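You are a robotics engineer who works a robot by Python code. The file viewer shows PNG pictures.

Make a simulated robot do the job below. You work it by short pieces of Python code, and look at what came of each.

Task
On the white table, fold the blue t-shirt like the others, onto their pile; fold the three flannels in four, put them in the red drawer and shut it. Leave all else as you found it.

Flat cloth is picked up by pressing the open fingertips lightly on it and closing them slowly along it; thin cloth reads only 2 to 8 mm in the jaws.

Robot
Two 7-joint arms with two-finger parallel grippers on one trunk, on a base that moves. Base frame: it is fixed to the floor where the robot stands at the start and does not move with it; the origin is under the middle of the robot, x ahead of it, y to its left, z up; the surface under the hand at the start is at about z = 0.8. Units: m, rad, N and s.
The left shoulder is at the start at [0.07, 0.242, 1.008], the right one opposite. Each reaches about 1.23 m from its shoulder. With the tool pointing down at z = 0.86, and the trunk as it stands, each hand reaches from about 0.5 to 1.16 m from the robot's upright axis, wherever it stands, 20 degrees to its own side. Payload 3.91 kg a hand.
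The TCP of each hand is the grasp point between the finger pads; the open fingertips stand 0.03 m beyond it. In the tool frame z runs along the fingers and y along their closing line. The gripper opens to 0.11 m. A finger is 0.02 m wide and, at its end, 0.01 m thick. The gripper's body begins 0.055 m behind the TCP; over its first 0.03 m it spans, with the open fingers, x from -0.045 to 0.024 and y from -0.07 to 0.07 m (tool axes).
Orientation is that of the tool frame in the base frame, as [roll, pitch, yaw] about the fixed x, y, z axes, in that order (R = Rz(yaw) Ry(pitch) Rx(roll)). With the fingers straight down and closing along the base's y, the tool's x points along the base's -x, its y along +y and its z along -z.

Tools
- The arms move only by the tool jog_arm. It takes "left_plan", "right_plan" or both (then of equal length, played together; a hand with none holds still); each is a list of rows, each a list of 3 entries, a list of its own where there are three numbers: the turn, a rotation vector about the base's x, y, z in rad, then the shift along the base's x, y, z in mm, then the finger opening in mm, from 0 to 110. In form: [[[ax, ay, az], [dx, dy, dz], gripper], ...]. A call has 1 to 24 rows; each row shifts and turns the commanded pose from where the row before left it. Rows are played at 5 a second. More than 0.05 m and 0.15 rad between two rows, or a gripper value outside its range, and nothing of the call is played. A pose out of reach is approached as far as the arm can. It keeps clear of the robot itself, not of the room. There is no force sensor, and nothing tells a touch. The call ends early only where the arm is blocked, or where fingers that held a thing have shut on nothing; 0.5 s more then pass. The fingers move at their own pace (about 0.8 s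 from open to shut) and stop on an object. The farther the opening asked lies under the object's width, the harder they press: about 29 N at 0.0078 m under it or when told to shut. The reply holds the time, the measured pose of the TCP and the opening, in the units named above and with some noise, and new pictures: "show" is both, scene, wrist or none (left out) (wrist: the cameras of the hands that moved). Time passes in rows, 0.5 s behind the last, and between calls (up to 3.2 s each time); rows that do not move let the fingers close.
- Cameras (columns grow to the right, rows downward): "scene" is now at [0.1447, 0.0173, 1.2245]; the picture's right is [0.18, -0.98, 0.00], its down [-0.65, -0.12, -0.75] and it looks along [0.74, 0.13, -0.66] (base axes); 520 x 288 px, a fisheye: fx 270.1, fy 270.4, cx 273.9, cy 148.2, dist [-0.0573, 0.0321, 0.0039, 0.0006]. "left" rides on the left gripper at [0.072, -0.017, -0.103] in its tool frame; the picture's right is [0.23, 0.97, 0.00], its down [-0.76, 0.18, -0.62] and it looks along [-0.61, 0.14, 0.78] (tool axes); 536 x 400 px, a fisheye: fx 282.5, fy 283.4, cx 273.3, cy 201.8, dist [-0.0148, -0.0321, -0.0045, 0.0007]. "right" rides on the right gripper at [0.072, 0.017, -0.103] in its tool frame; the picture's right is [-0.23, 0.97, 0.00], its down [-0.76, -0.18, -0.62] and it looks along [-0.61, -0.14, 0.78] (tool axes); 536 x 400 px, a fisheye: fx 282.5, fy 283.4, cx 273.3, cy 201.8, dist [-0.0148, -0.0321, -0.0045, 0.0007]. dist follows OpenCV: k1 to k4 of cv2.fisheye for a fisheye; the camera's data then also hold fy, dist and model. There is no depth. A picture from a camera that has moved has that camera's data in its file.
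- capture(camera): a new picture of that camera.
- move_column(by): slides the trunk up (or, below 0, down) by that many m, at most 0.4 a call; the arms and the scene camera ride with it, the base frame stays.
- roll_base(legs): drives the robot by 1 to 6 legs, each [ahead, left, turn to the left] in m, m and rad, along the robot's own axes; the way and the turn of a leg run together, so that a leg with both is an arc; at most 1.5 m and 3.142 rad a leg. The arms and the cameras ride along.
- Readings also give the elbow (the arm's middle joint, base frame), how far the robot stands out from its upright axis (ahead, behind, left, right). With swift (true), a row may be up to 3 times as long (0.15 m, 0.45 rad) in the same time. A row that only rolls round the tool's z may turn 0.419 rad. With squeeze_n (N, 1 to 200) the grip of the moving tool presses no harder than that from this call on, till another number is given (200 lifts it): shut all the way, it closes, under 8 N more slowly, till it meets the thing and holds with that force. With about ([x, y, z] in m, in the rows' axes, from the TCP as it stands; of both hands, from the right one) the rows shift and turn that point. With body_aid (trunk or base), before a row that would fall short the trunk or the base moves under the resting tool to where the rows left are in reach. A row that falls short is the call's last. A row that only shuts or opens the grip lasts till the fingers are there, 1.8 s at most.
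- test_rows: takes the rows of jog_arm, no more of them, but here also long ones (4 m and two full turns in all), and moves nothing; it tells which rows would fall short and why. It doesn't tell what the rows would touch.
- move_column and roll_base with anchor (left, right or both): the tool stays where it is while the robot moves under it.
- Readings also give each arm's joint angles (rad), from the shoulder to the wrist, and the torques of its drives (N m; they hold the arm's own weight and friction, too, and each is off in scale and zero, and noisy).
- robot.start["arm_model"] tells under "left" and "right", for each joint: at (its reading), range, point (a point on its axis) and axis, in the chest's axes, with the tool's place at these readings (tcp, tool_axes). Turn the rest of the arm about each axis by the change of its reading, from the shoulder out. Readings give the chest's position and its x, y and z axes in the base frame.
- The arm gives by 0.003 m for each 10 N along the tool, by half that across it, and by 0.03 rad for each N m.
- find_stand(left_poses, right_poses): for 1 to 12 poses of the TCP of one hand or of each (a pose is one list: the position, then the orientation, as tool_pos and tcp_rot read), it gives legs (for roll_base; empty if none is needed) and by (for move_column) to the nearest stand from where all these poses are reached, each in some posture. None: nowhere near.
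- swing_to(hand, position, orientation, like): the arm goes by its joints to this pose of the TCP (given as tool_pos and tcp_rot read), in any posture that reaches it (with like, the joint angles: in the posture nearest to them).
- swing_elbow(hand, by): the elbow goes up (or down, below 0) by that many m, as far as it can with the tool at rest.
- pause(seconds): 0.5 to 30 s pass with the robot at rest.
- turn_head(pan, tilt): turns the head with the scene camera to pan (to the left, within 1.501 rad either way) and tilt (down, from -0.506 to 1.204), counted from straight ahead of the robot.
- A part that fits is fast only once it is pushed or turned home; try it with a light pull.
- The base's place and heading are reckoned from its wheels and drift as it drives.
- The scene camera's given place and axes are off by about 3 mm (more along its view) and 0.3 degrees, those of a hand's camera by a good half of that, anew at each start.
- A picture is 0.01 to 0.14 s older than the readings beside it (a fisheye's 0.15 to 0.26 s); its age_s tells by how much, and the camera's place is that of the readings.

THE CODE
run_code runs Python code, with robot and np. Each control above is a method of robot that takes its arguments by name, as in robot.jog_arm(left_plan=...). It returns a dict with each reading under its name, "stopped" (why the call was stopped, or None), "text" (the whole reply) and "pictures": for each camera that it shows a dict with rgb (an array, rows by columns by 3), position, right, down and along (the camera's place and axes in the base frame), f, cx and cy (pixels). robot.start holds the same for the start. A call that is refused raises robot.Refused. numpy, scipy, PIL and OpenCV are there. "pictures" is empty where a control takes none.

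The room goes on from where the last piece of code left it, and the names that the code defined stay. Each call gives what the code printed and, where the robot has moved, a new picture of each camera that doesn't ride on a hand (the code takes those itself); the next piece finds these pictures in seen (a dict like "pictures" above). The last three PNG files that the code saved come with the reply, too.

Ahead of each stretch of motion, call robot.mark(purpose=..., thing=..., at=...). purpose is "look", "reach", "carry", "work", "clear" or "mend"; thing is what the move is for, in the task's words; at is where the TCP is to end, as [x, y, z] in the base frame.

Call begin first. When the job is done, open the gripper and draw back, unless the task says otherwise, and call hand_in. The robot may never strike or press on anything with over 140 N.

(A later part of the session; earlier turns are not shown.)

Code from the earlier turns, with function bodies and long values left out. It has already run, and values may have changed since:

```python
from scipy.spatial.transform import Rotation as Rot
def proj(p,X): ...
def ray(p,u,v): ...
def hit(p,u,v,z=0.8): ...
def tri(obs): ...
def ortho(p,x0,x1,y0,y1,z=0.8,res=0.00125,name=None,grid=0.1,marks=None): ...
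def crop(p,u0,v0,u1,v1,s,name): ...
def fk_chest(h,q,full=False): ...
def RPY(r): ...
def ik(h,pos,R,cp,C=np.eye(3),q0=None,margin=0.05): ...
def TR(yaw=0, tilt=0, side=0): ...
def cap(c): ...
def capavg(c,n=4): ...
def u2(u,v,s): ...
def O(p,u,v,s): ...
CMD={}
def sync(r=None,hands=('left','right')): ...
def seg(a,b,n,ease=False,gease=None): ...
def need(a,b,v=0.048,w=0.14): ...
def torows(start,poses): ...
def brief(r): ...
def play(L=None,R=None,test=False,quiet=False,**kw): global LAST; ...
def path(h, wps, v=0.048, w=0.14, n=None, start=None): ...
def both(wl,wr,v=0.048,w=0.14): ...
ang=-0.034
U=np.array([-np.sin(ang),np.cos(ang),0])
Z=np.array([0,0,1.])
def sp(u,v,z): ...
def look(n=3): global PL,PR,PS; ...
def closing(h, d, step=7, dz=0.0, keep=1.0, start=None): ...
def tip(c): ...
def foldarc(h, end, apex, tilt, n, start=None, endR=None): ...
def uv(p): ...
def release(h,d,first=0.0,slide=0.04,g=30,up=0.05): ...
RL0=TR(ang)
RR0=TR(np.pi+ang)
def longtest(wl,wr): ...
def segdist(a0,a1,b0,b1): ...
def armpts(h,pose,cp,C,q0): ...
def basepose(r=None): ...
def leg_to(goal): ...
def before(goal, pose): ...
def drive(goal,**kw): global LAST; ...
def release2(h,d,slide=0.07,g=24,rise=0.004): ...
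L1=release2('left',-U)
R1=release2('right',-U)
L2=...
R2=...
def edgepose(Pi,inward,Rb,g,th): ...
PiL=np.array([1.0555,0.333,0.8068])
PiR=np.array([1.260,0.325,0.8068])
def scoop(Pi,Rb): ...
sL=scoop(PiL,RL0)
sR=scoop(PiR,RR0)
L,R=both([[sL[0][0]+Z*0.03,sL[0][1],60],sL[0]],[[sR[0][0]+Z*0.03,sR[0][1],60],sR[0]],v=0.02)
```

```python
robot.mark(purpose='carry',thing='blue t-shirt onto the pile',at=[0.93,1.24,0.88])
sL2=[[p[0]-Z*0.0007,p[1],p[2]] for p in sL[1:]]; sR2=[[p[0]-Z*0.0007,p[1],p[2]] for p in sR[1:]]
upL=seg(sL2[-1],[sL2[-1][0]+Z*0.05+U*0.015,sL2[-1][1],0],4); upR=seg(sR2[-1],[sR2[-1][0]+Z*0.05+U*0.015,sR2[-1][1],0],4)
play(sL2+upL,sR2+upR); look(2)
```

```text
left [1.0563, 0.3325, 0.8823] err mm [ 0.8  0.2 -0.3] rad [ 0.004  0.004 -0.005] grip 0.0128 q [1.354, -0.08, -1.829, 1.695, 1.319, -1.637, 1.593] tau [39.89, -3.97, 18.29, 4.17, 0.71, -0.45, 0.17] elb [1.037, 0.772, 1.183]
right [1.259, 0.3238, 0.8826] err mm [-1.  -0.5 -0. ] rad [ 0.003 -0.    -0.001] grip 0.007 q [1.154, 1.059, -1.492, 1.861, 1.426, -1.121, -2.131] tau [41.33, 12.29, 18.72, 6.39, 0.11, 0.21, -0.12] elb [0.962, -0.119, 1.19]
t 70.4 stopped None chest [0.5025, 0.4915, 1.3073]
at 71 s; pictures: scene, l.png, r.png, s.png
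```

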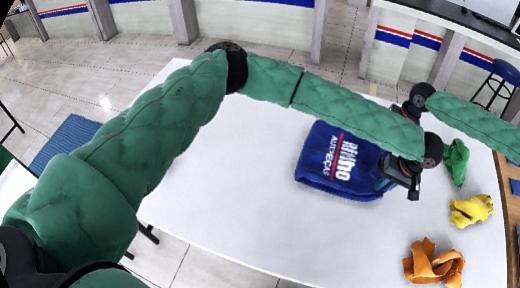

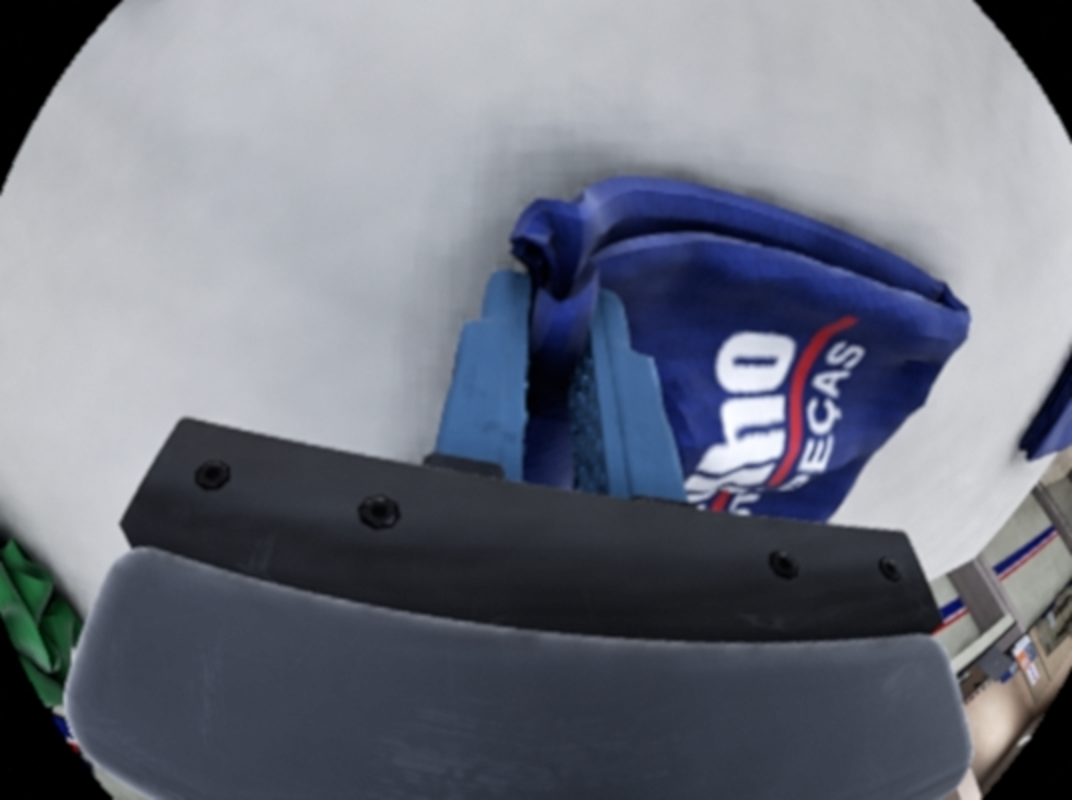

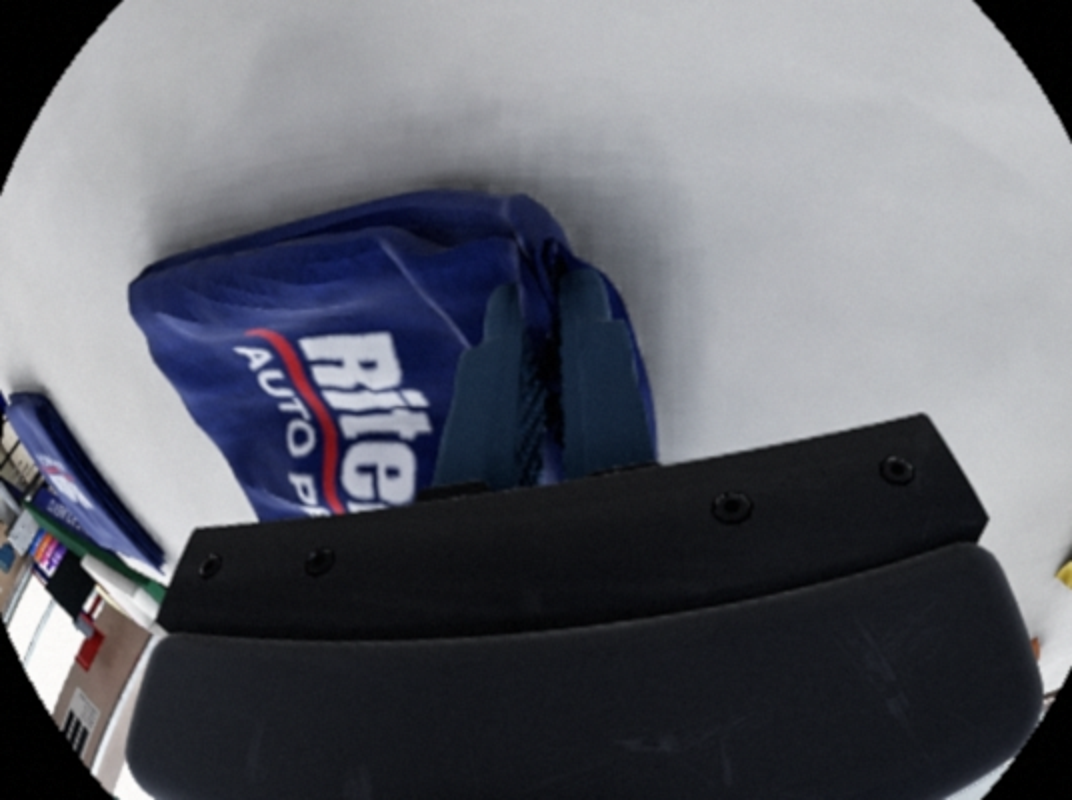

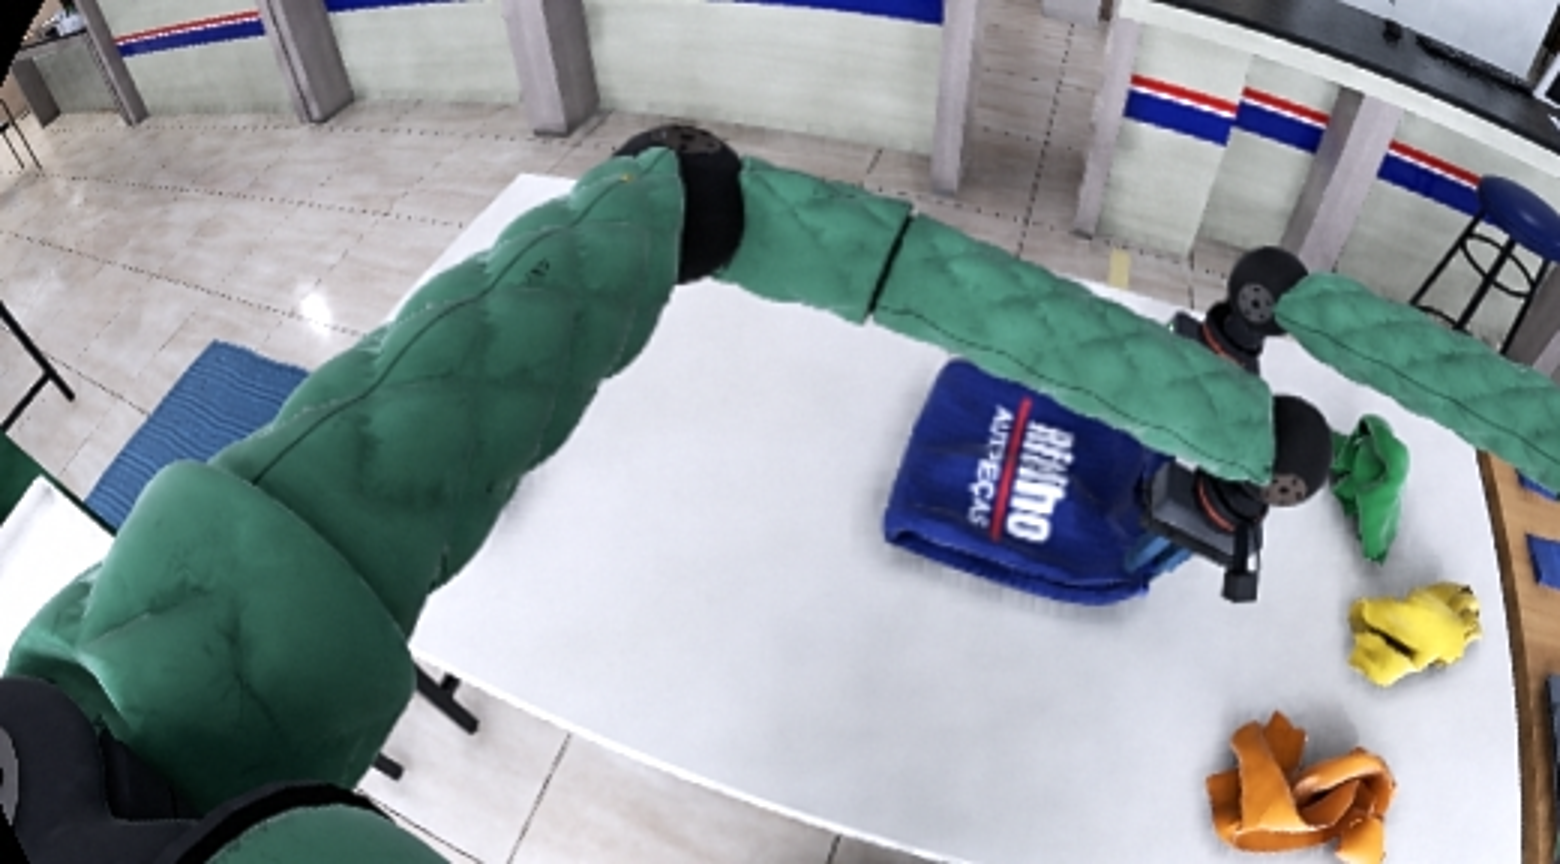

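```python
def pairframe():
    a,b=CMD['left'],CMD['right']; c=(tip(a)+tip(b))/2
    return c,[(h,CMD[h][0]-c,CMD[h][1].copy(),CMD[h][2]) for h in ['left','right']]
def pairpath(wps,n,pf=None,c0=None,psi0=0):
    # wps: [(centre of the fingertips, turn about z from the frame's own)]
    c,rel=pf or pairframe()
    if c0 is not None: c=c0
    st=[c,Rot.from_euler('z',psi0).as_matrix(),0]
    pp=path(None,[[w[0],Rot.from_euler('z',w[1]).as_matrix(),0] for w in wps],n=n,start=st,w=0.2)
    return [[[p[0]+p[1]@d,p[1]@R_,g] for p in pp] for h,d,R_,g in rel]
def maxrow(h,Ls): 
    rows=torows(CMD[h],Ls); return round(max(np.linalg.norm(x[1]) for x in rows),1),round(max(np.linalg.norm(x[0]) for x in rows),3)
c,rel=pairframe(); print(c)
G=[0.43,0.80,0.28]
dpsi=-np.pi/2-0.02-ang
pb=before(G,[[1.265,1.136,1.17],Rot.from_euler('z',dpsi).as_matrix(),0]); psib=Rot.from_matrix(pb[1]).as_rotvec()[2]; print(pb[0],psib)
L,R=pairpath([(c+U*0.08+Z*0.11,0),(c+U*0.20+Z*0.25,0),([1.19,0.62,1.165],-0.25),(pb[0],psib)],n=30)
print(maxrow('left',L),maxrow('right',R))
longtest(L[4::5],R[4::5])
```

```text
[1.15799904 0.33632183 0.85369942]
[1.34858148 0.76091786 1.17      ] -1.6397963267948965
(np.float64(33.2), np.float64(0.117)) (np.float64(27.7), np.float64(0.117))
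every row is in reach
at 71 s; pictures: scene
```

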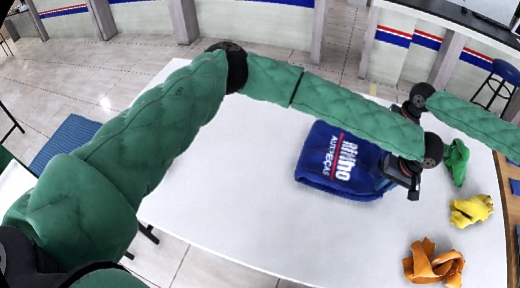

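```python
play(L,R); look(2)
```

```text
left [1.3524, 0.8644, 1.1971] err mm [ 0.7  0.9 -1.8] rad [-0.003  0.004  0.002] grip 0.0112 q [1.728, 0.698, -1.642, 1.566, 1.539, -1.368, -0.99] tau [48.18, -1.01, 20.21, -1.2, 0.35, 0.04, -0.08] elb [0.872, 1.145, 1.372]
right [1.3294, 0.6626, 1.198] err mm [-0.2  2.6 -0.9] rad [-0.004 -0.    -0.003] grip 0.0068 q [1.599, 0.431, -1.449, 1.623, 1.321, -1.676, -0.103] tau [55.36, 0.6, 19.76, 1.42, -0.33, -0.42, -0.05] elb [1.14, 0.183, 1.325]
t 78.8 stopped None chest [0.5042, 0.5004, 1.3048]
at 80 s; pictures: scene, l.png, r.png, s.png
```

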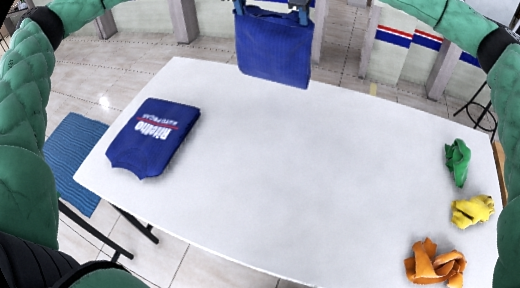

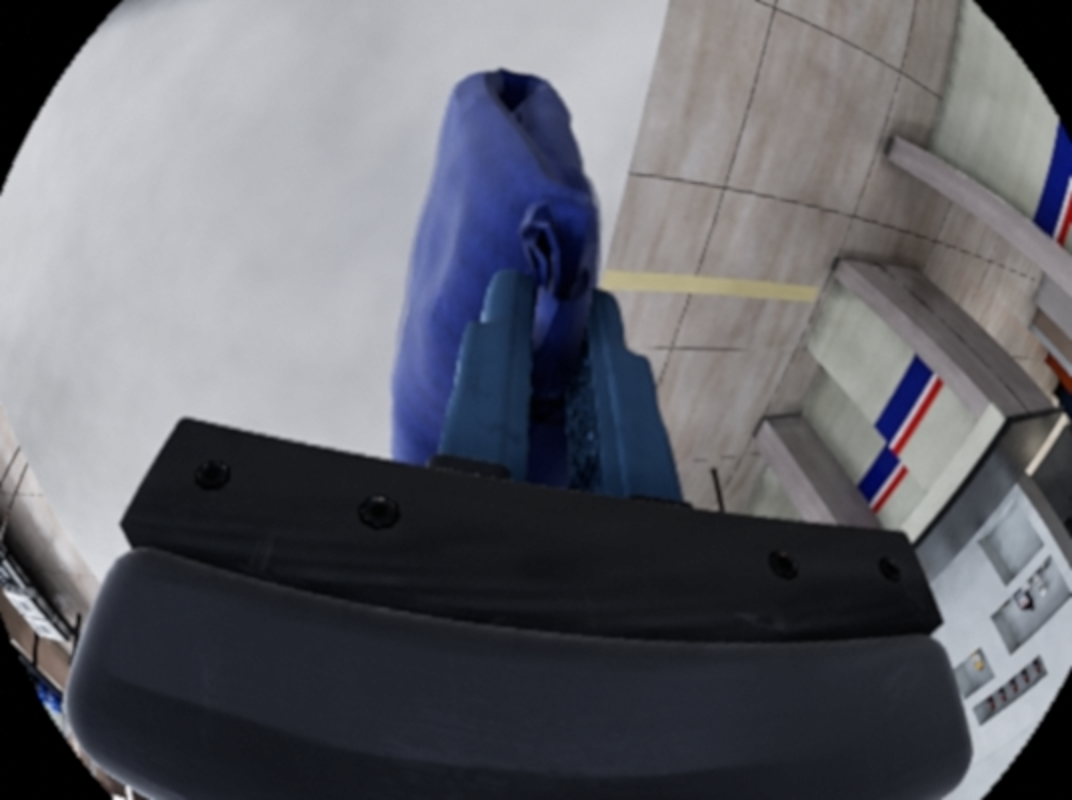

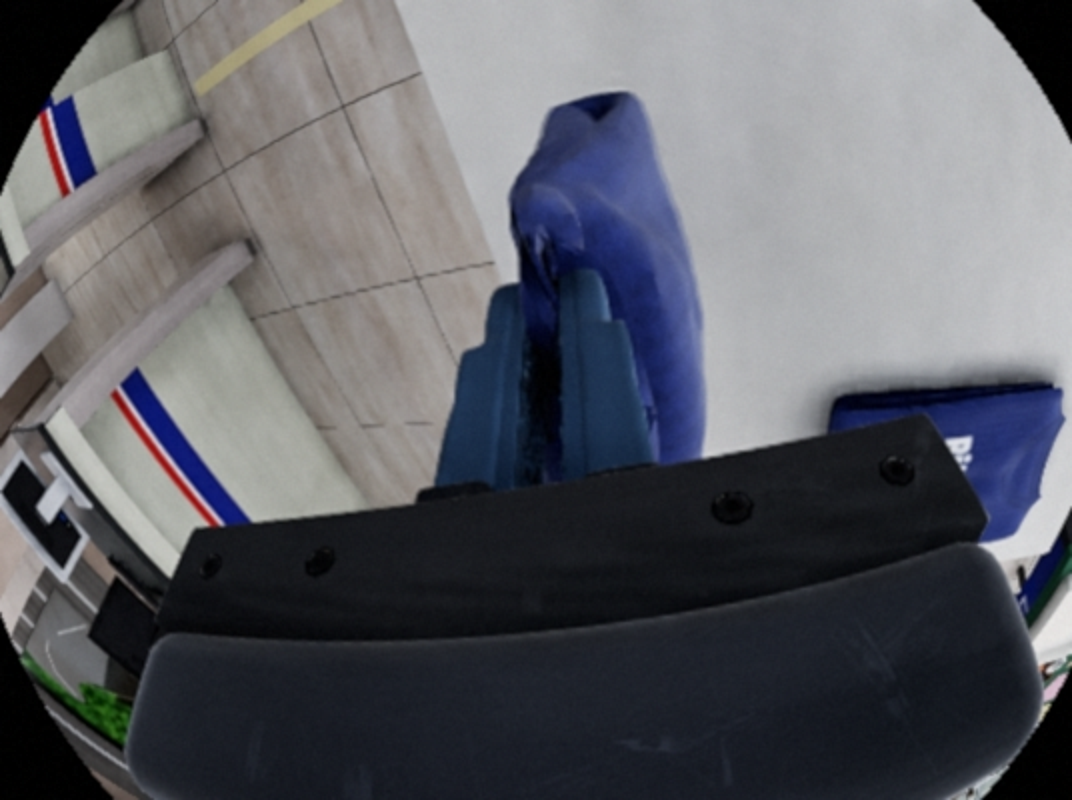

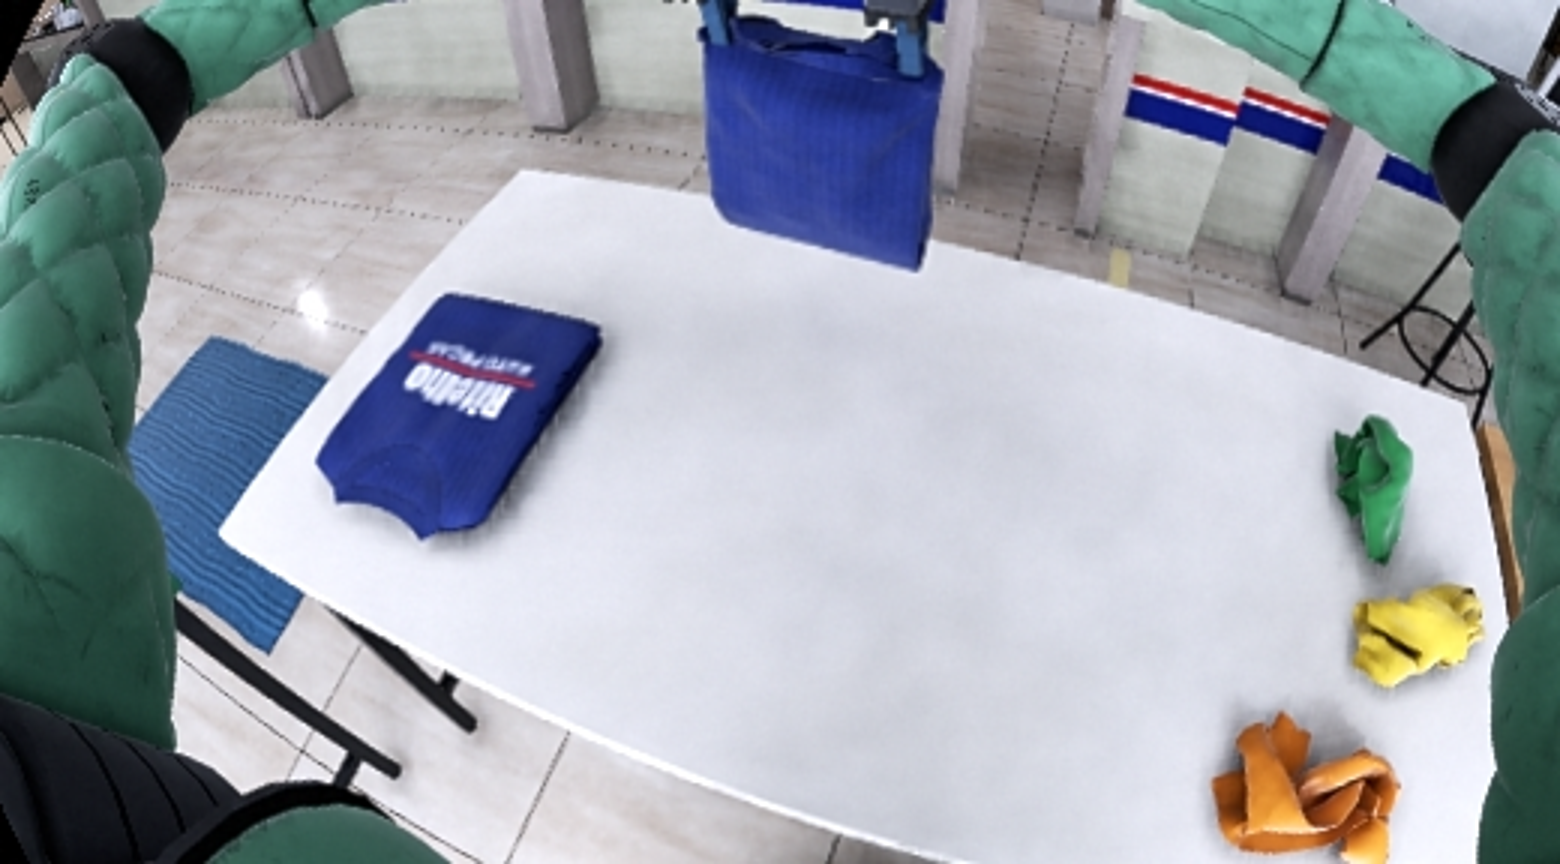

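```python
X,e=tri([O(PR,612,95,2),O(PS,919,268,3)]);print(X,e)
X2,e=tri([O(PL,503,72,2),O(PS,726,218,3)]);print(X2,e)
if min(X[2],X2[2])>0.855:
    drive(G); look(2)
    ortho(PS,0.75,1.4,0.85,1.45,z=0.838,res=0.0007,grid=0.05,name='s2.png')
```

```text
[1.35896846 0.64115106 0.90320811] [array([-0.3, -0.8]), array([-0.3, -0.1])]
[1.39505949 0.89490529 0.89826599] [array([-1.1, -1.8]), array([ 0.8, -0.3])]
base [0.431, 0.7972, 0.287] None
left [1.2562, 1.2429, 1.197] err mm [ 0.7  0.9 -1.8] rad [0. 0. 0.] grip 0.0112 q [1.728, 0.698, -1.642, 1.566, 1.539, -1.368, -0.991] tau [48.45, -2.29, 20.25, -1.55, 0.32, -0.04, -0.02] elb [0.753, 1.478, 1.372]
right [1.2511, 1.0399, 1.1983] err mm [-0.2  2.  -0.9] rad [0. 0. 0.] grip 0.0068 q [1.6, 0.429, -1.45, 1.621, 1.323, -1.676, -0.103] tau [59.05, 1.58, 18.66, 1.12, -0.21, -0.22, -0.17] elb [1.106, 0.544, 1.3251]
t 83.2 stopped None chest [0.4436, 0.8045, 1.3045]
at 84 s; pictures: scene, r.png, s.png, s2.png
```

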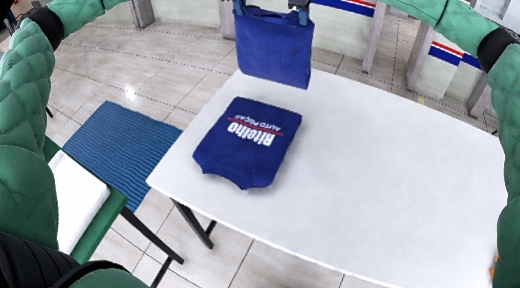

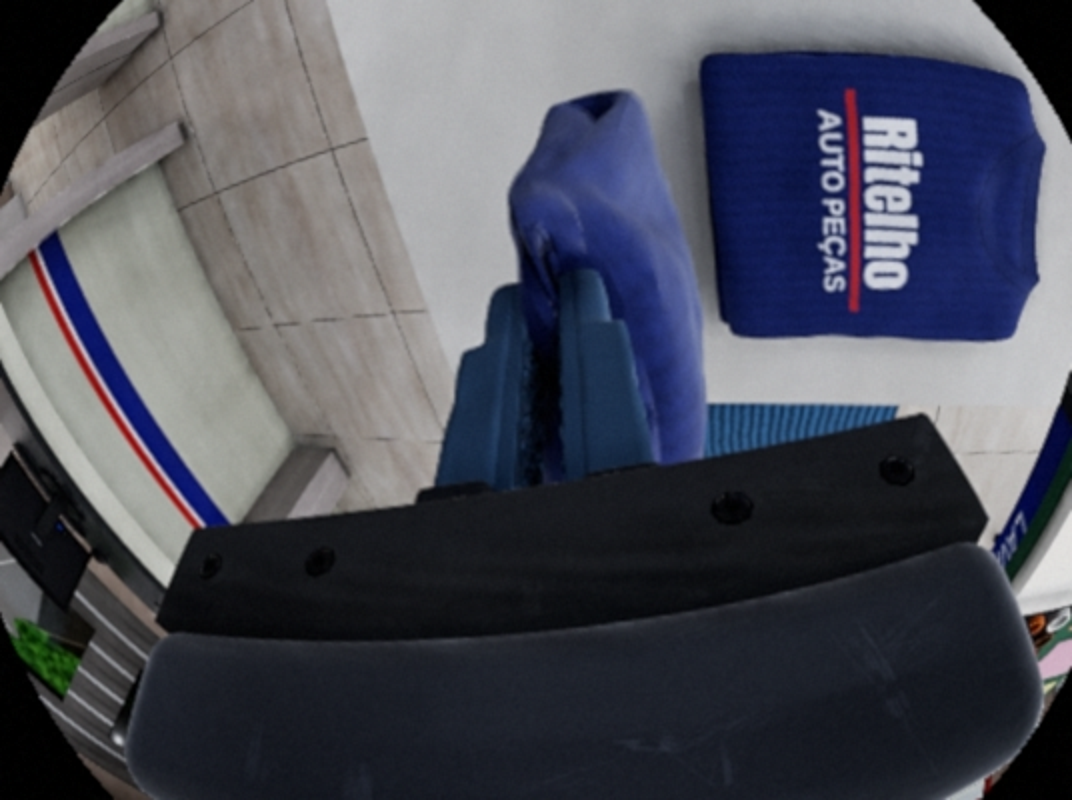

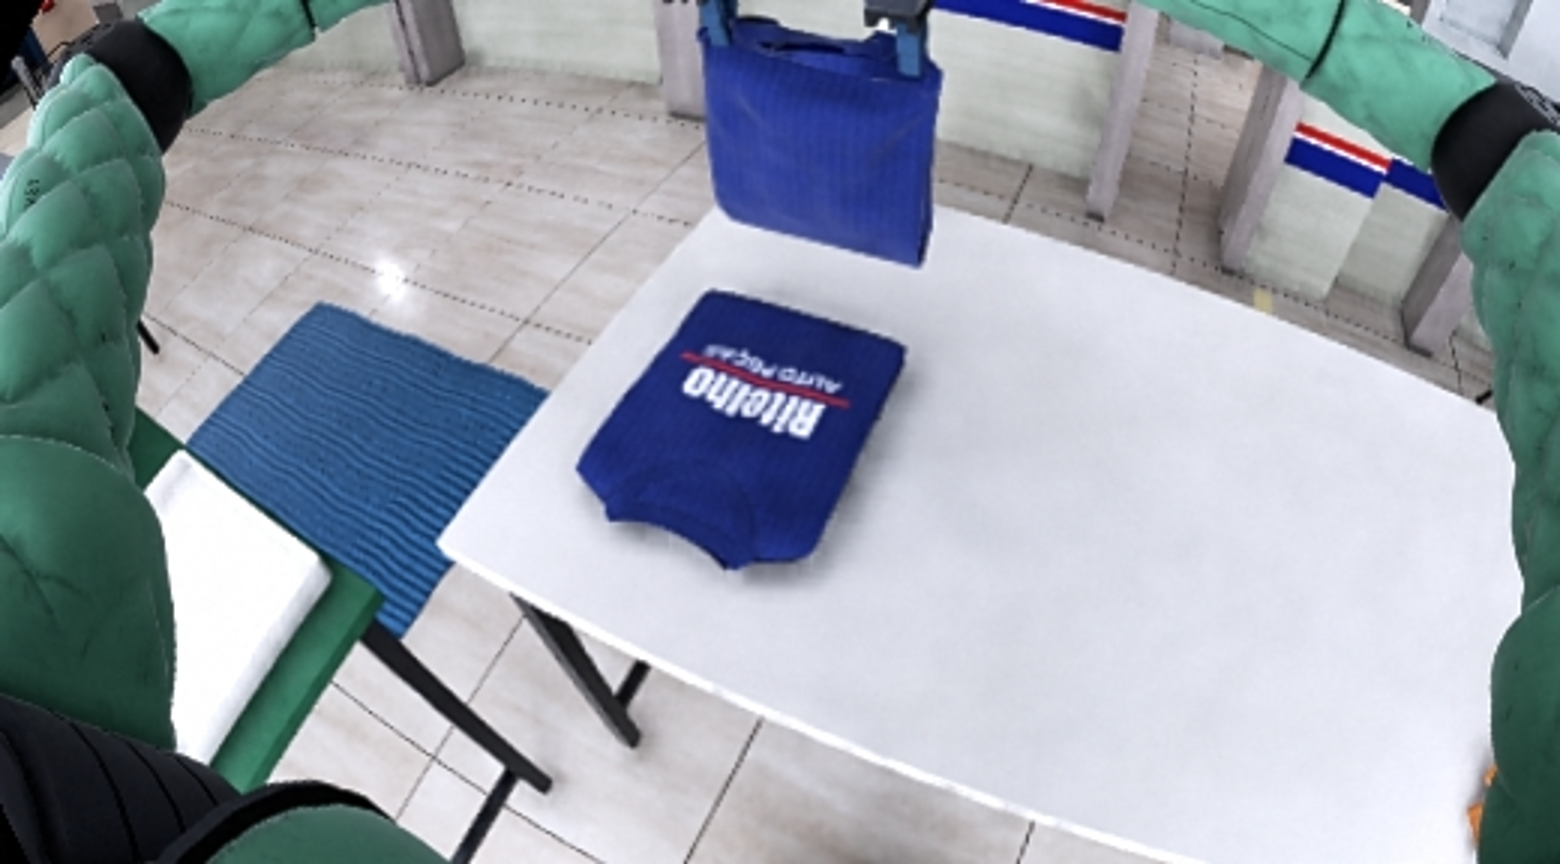

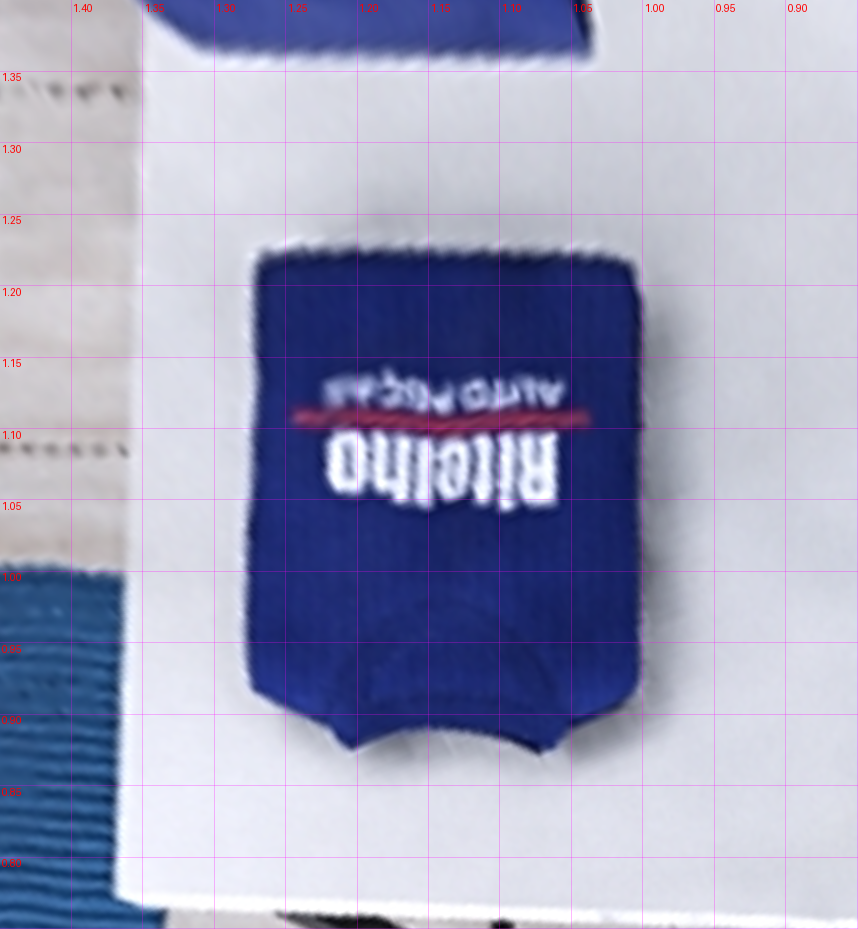

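```python
c,rel=pairframe(); print(c, np.arctan2(*(tip(CMD['left'])-tip(CMD['right']))[:2]))
Lh=0.274; xc=1.224; wps=[]
for h in [0.30,0.272,0.24,0.20,0.16,0.12,0.08,0.045,0.016]:
    hh=min(h,Lh); x=xc-(0.62*(Lh-hh)+0.38*np.sqrt(Lh**2-hh**2))
    x={0.30:1.215,0.272:1.198}.get(h,x)
    wps.append(([x,1.1355+0.015*(1.22-x),0.840+h],-0.006))
print(np.round([w[0] for w in wps],3))
L,R=pairpath(wps,n=22)
print(maxrow('left',L),maxrow('right',R))
t=play(L,R,test=True)
if 'every row' in t['text']:
    play(L,R); look(2)
```

```text
[1.26133021 1.13967556 1.17008919] 0.019917349172415756
[[1.215 1.136 1.14 ]
 [1.198 1.136 1.112]
 [1.153 1.137 1.08 ]
 [1.107 1.137 1.04 ]
 [1.069 1.138 1.   ]
 [1.035 1.138 0.96 ]
 [1.004 1.139 0.92 ]
 [0.979 1.139 0.885]
 [0.96  1.139 0.856]]
(np.float64(22.3), np.float64(0.002)) (np.float64(22.3), np.float64(0.002))
every row is in reach
left [0.9554, 1.2408, 0.8838] err mm [ 0.6 -0.9 -0.9] rad [-0.002 -0.002 -0.001] grip 0.0112 q [1.389, 1.086, -1.864, 2.164, 1.0, -1.073, -0.637] tau [30.27, 6.79, 16.12, 5.23, 0.32, -0.15, -0.07] elb [0.564, 1.571, 1.243]
right [0.9499, 1.0359, 0.884] err mm [ 0.5 -1.8 -1.1] rad [ 0.002 -0.002 -0.001] grip 0.0068 q [1.246, 0.36, -1.735, 2.059, 0.923, -1.607, 0.492] tau [45.5, 0.2, 15.82, 8.69, 0.14, -0.33, -0.33] elb [1.08, 0.573, 1.134]
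t 89.6 stopped None chest [0.4397, 0.8039, 1.3038]
at 90 s; pictures: scene, l.png, r.png, s.png
```

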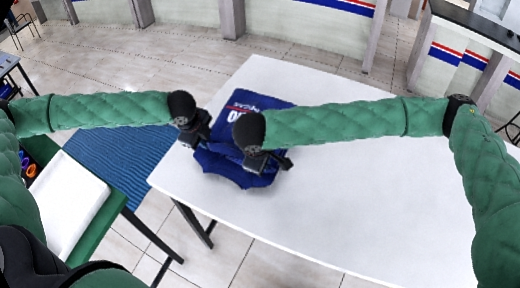

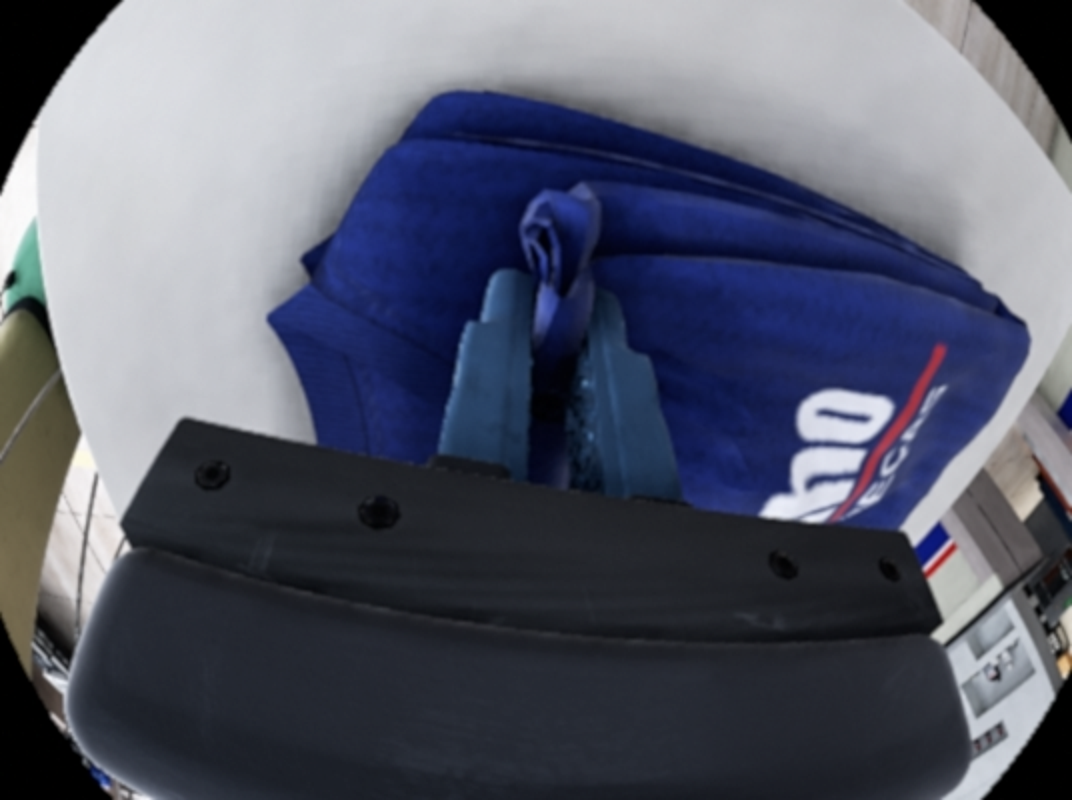

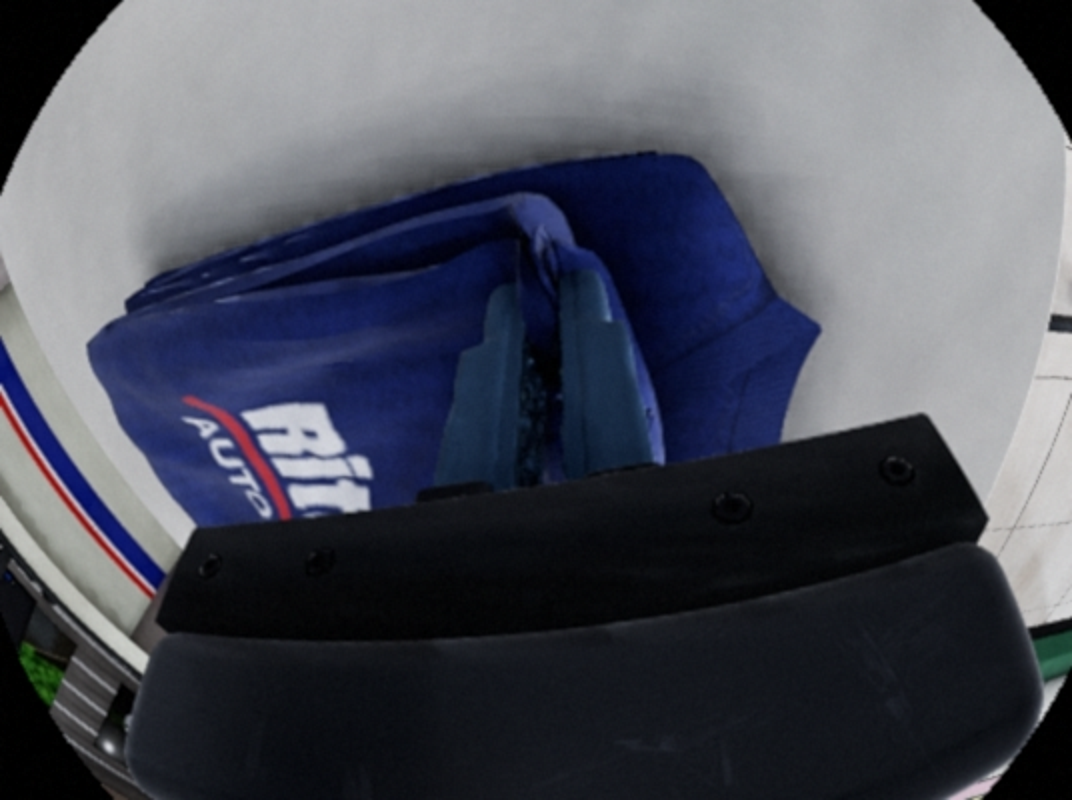

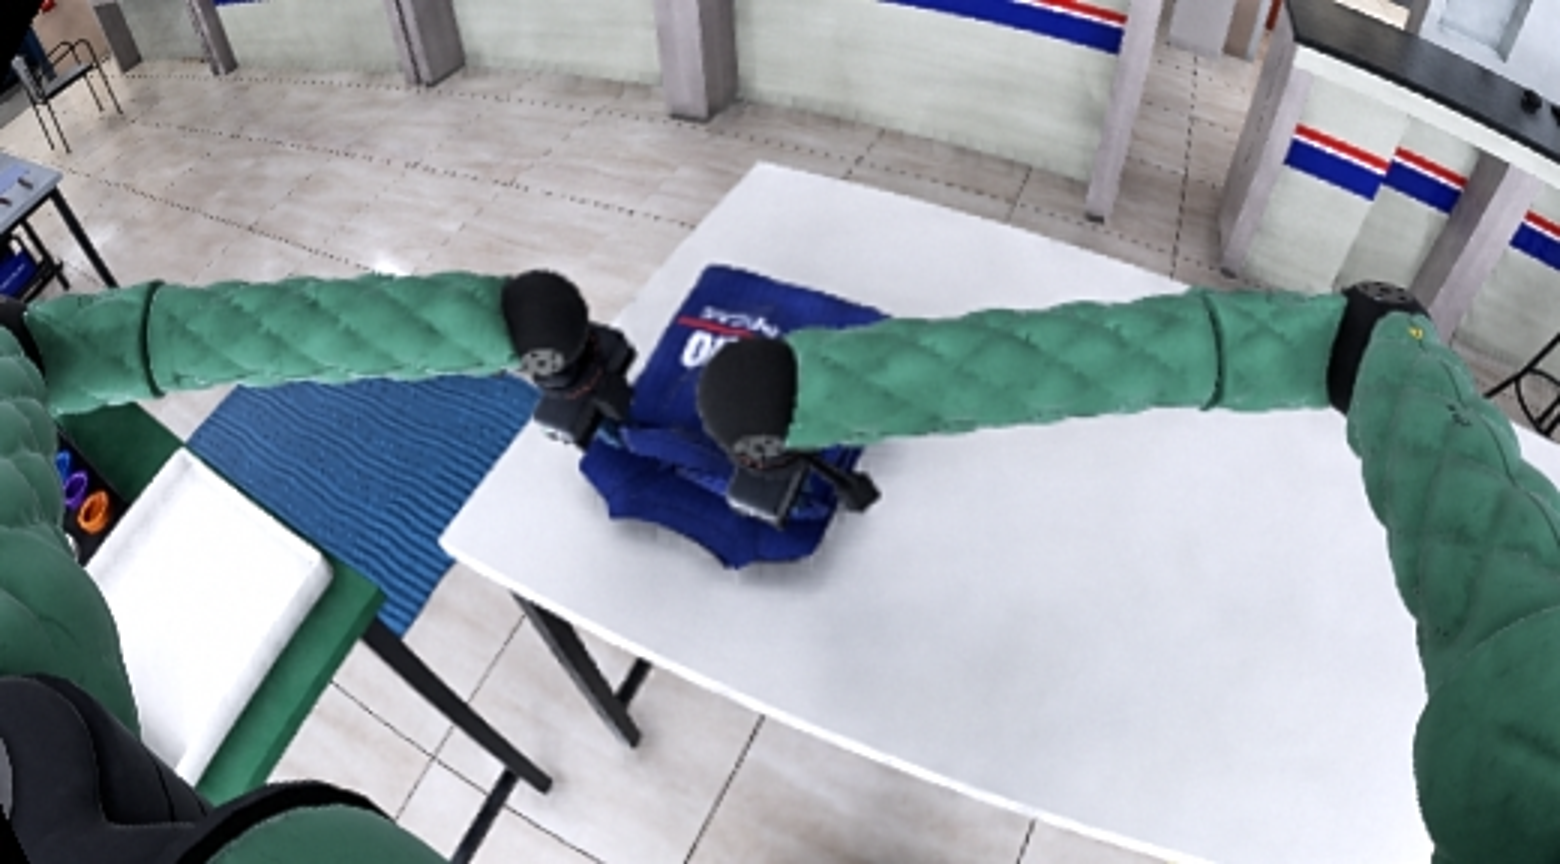

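```python
robot.mark(purpose='clear',thing='blue t-shirt',at=[0.90,1.24,0.95])
Xp=np.array([np.cos(0.02),-np.sin(0.02),0])
def opening(h,g0):
    a=CMD[h]; Pi=tip(a)+Xp*g0/2000
    Rb=Rot.from_rotvec(np.cross(Xp,Z)*-0.27).as_matrix()@a[1]
    out=[]
    for g,th,dz in [(30,0.2,0.003),(55,0.10,0.005),(75,0.04,0.006),(75,0.04,0.006)]:
        out.append(edgepose(Pi+Z*dz,Xp,Rb,g,th))
    return out
L=opening('left',11);R=opening('right',7); print(L[-1][1][:,2],R[-1][1][:,2])
play(L,R); look(2)
```

```text
[ 0.03650479 -0.00497383 -0.9993211 ] [ 0.0404463  -0.00648454 -0.99916067]
left [0.9293, 1.241, 0.8888] err mm [-0.4 -1.2 -1.5] rad [-0.003  0.    -0.006] grip 0.075 q [1.435, 1.061, -1.887, 2.142, 1.234, -1.218, -0.73] tau [31.52, 5.22, 17.01, 4.84, 0.53, -0.32, 0.09] elb [0.579, 1.568, 1.254]
right [0.9218, 1.0364, 0.8896] err mm [-0.5 -1.8 -1.1] rad [ 0.001  0.002 -0.   ] grip 0.075 q [1.201, 0.379, -1.655, 2.049, 1.124, -1.557, 0.433] tau [46.74, -1.19, 16.03, 9.09, 0.17, -0.15, -0.25] elb [1.073, 0.561, 1.116]
t 91.2 stopped None chest [0.4398, 0.8038, 1.3049]
at 92 s; pictures: scene, l.png, r.png, s.png
```

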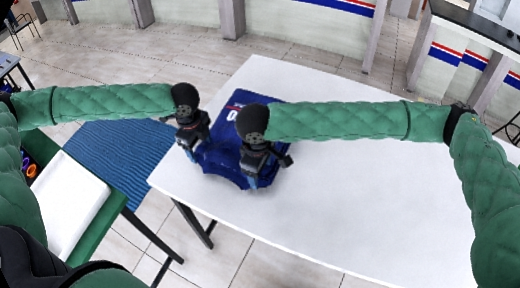

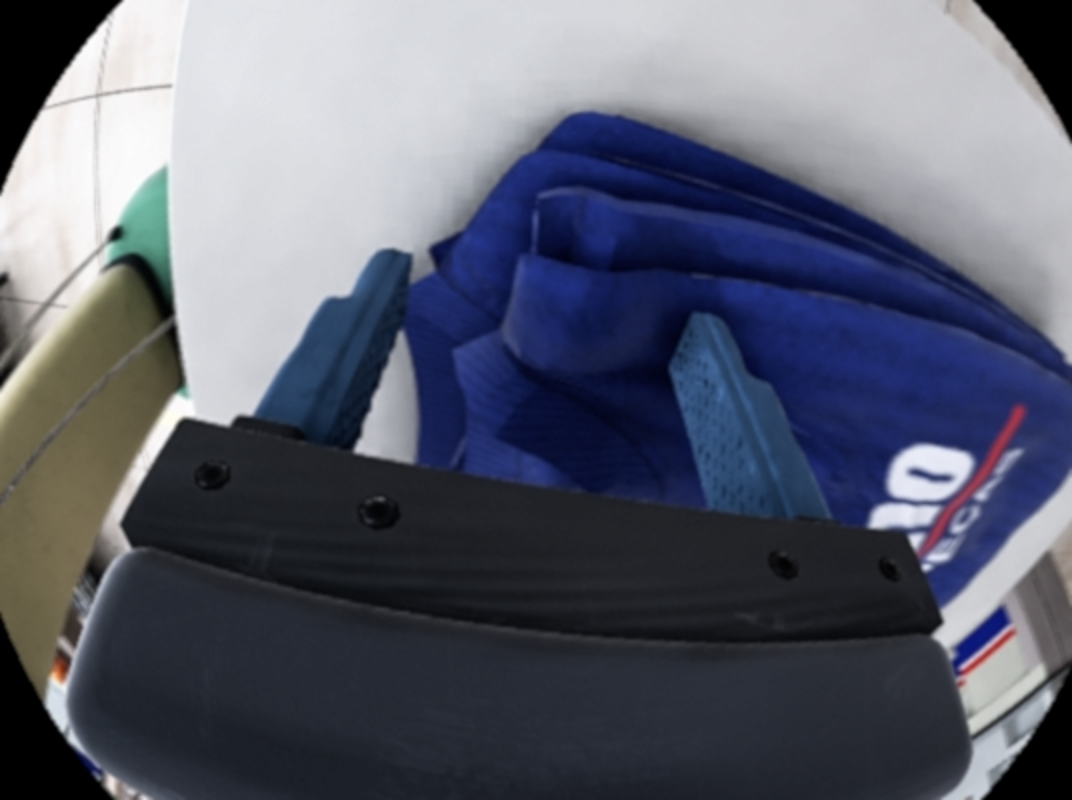

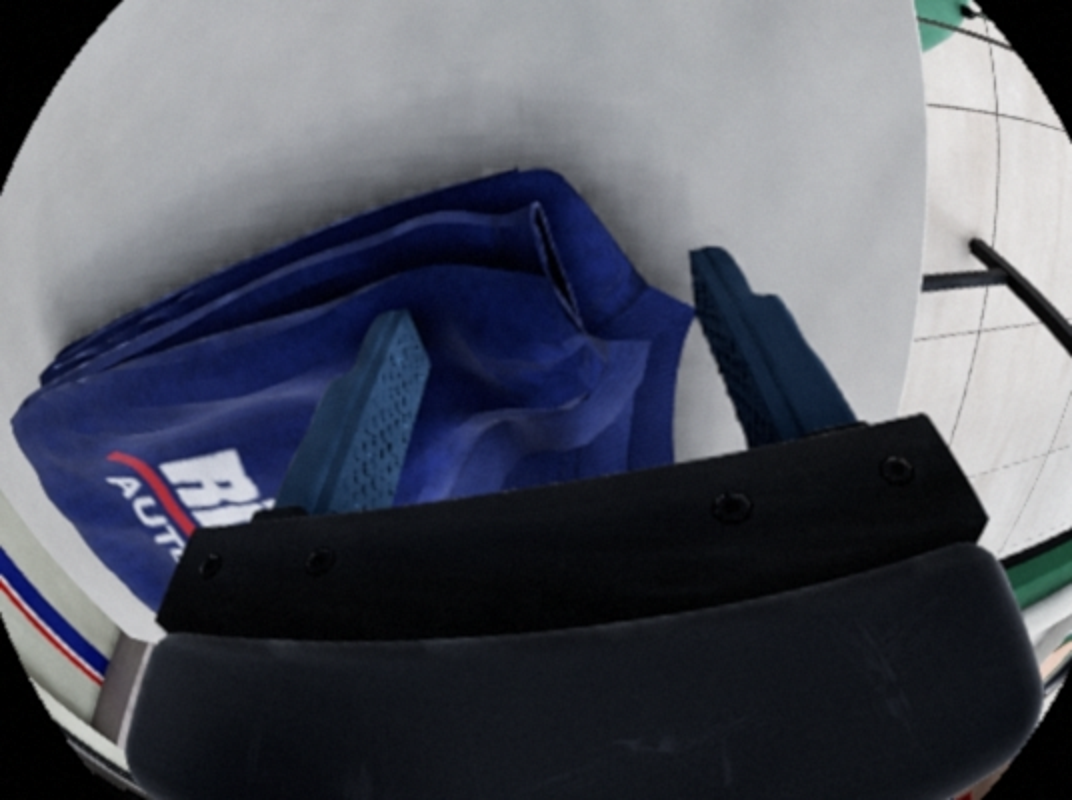

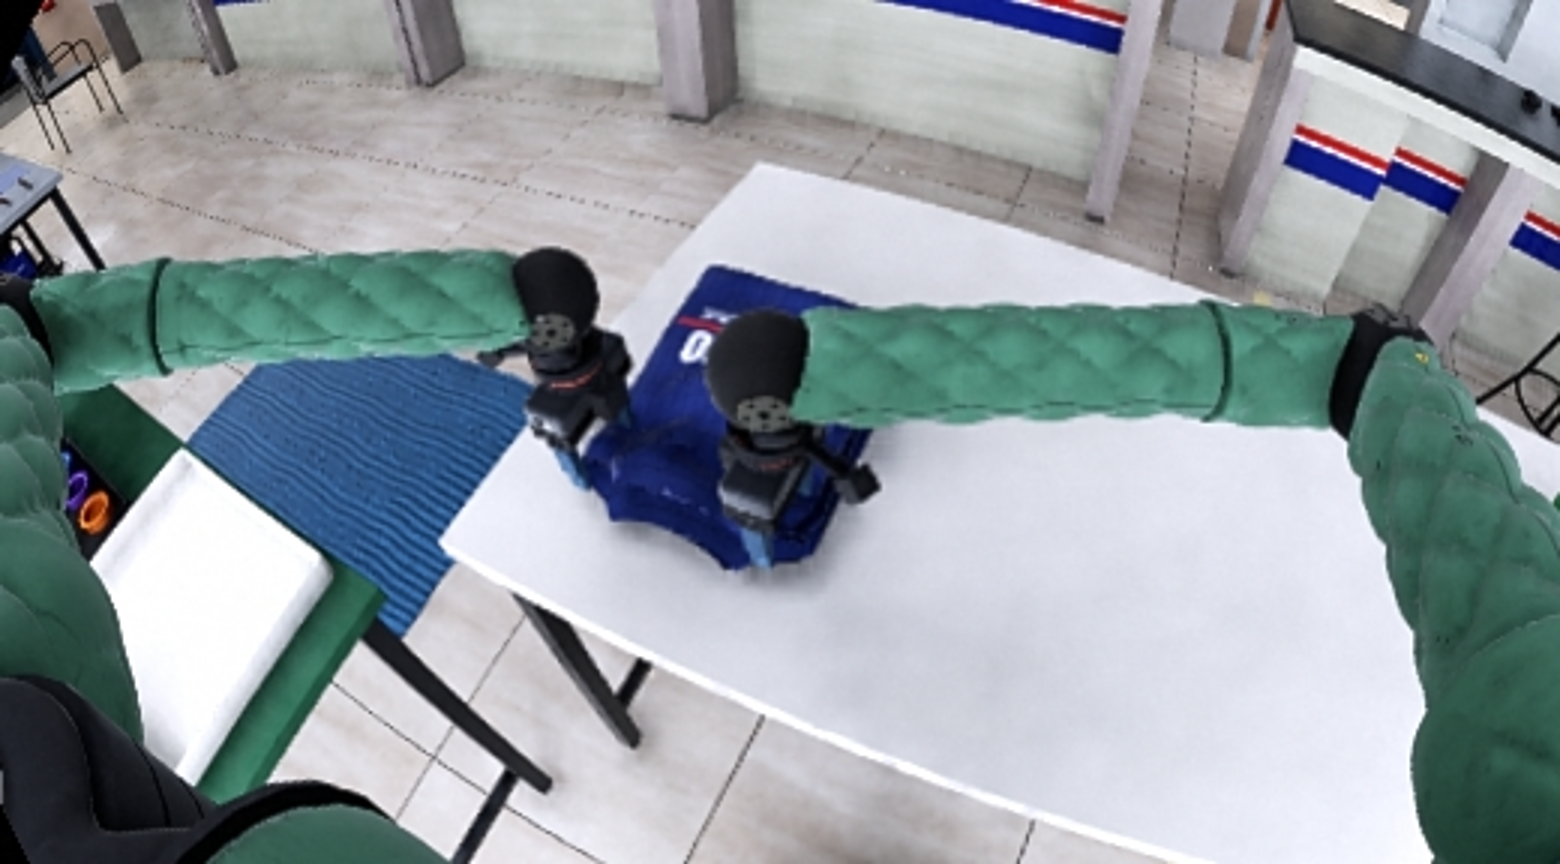

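```python
a,b=CMD['left'],CMD['right']
def strokeout(a,end):
    s=seg(a,[a[0]-Xp*0.012-Z*0.004,a[1],75],1); s+=seg(s[-1],[s[-1][0]-Xp*0.05-Z*0.001,a[1],75],4)
    return s+path(None,[[s[-1][0]-Xp*0.012+Z*0.05,a[1],75],end],start=s[-1],n=9)
L=strokeout(a,[np.array([0.98,1.33,1.10]),TR(-1.3),75]); R=strokeout(b,[np.array([1.03,0.86,1.10]),TR(1.3),75])
print(maxrow('left',L),maxrow('right',R))
t=play(L,R,test=True)
if 'every row' in t['text']:
    play(L,R); look(3)
```

```text
(np.float64(34.0), np.float64(0.044)) (np.float64(43.9), np.float64(0.036))
every row is in reach
left [0.9801, 1.3287, 1.0986] err mm [ 0.1 -1.3 -1.4] rad [ 0.002  0.002 -0.001] grip 0.075 q [1.681, 1.141, -1.721, 2.042, 1.581, -1.503, -0.691] tau [31.15, -1.53, 18.47, 0.45, 0.49, -0.16, 0.06] elb [0.54, 1.579, 1.327]
right [1.0301, 0.858, 1.0996] err mm [ 0.1 -2.  -0.4] rad [0.002 0.001 0.002] grip 0.075 q [1.386, 0.782, -1.384, 2.224, 1.494, -1.691, 0.41] tau [44.3, 3.09, 15.95, 2.61, 0.0, -0.21, -0.07] elb [1.053, 0.358, 1.236]
t 95.0 stopped None chest [0.4404, 0.8012, 1.3042]
at 95 s; pictures: scene, l.png, r.png, s.png
```

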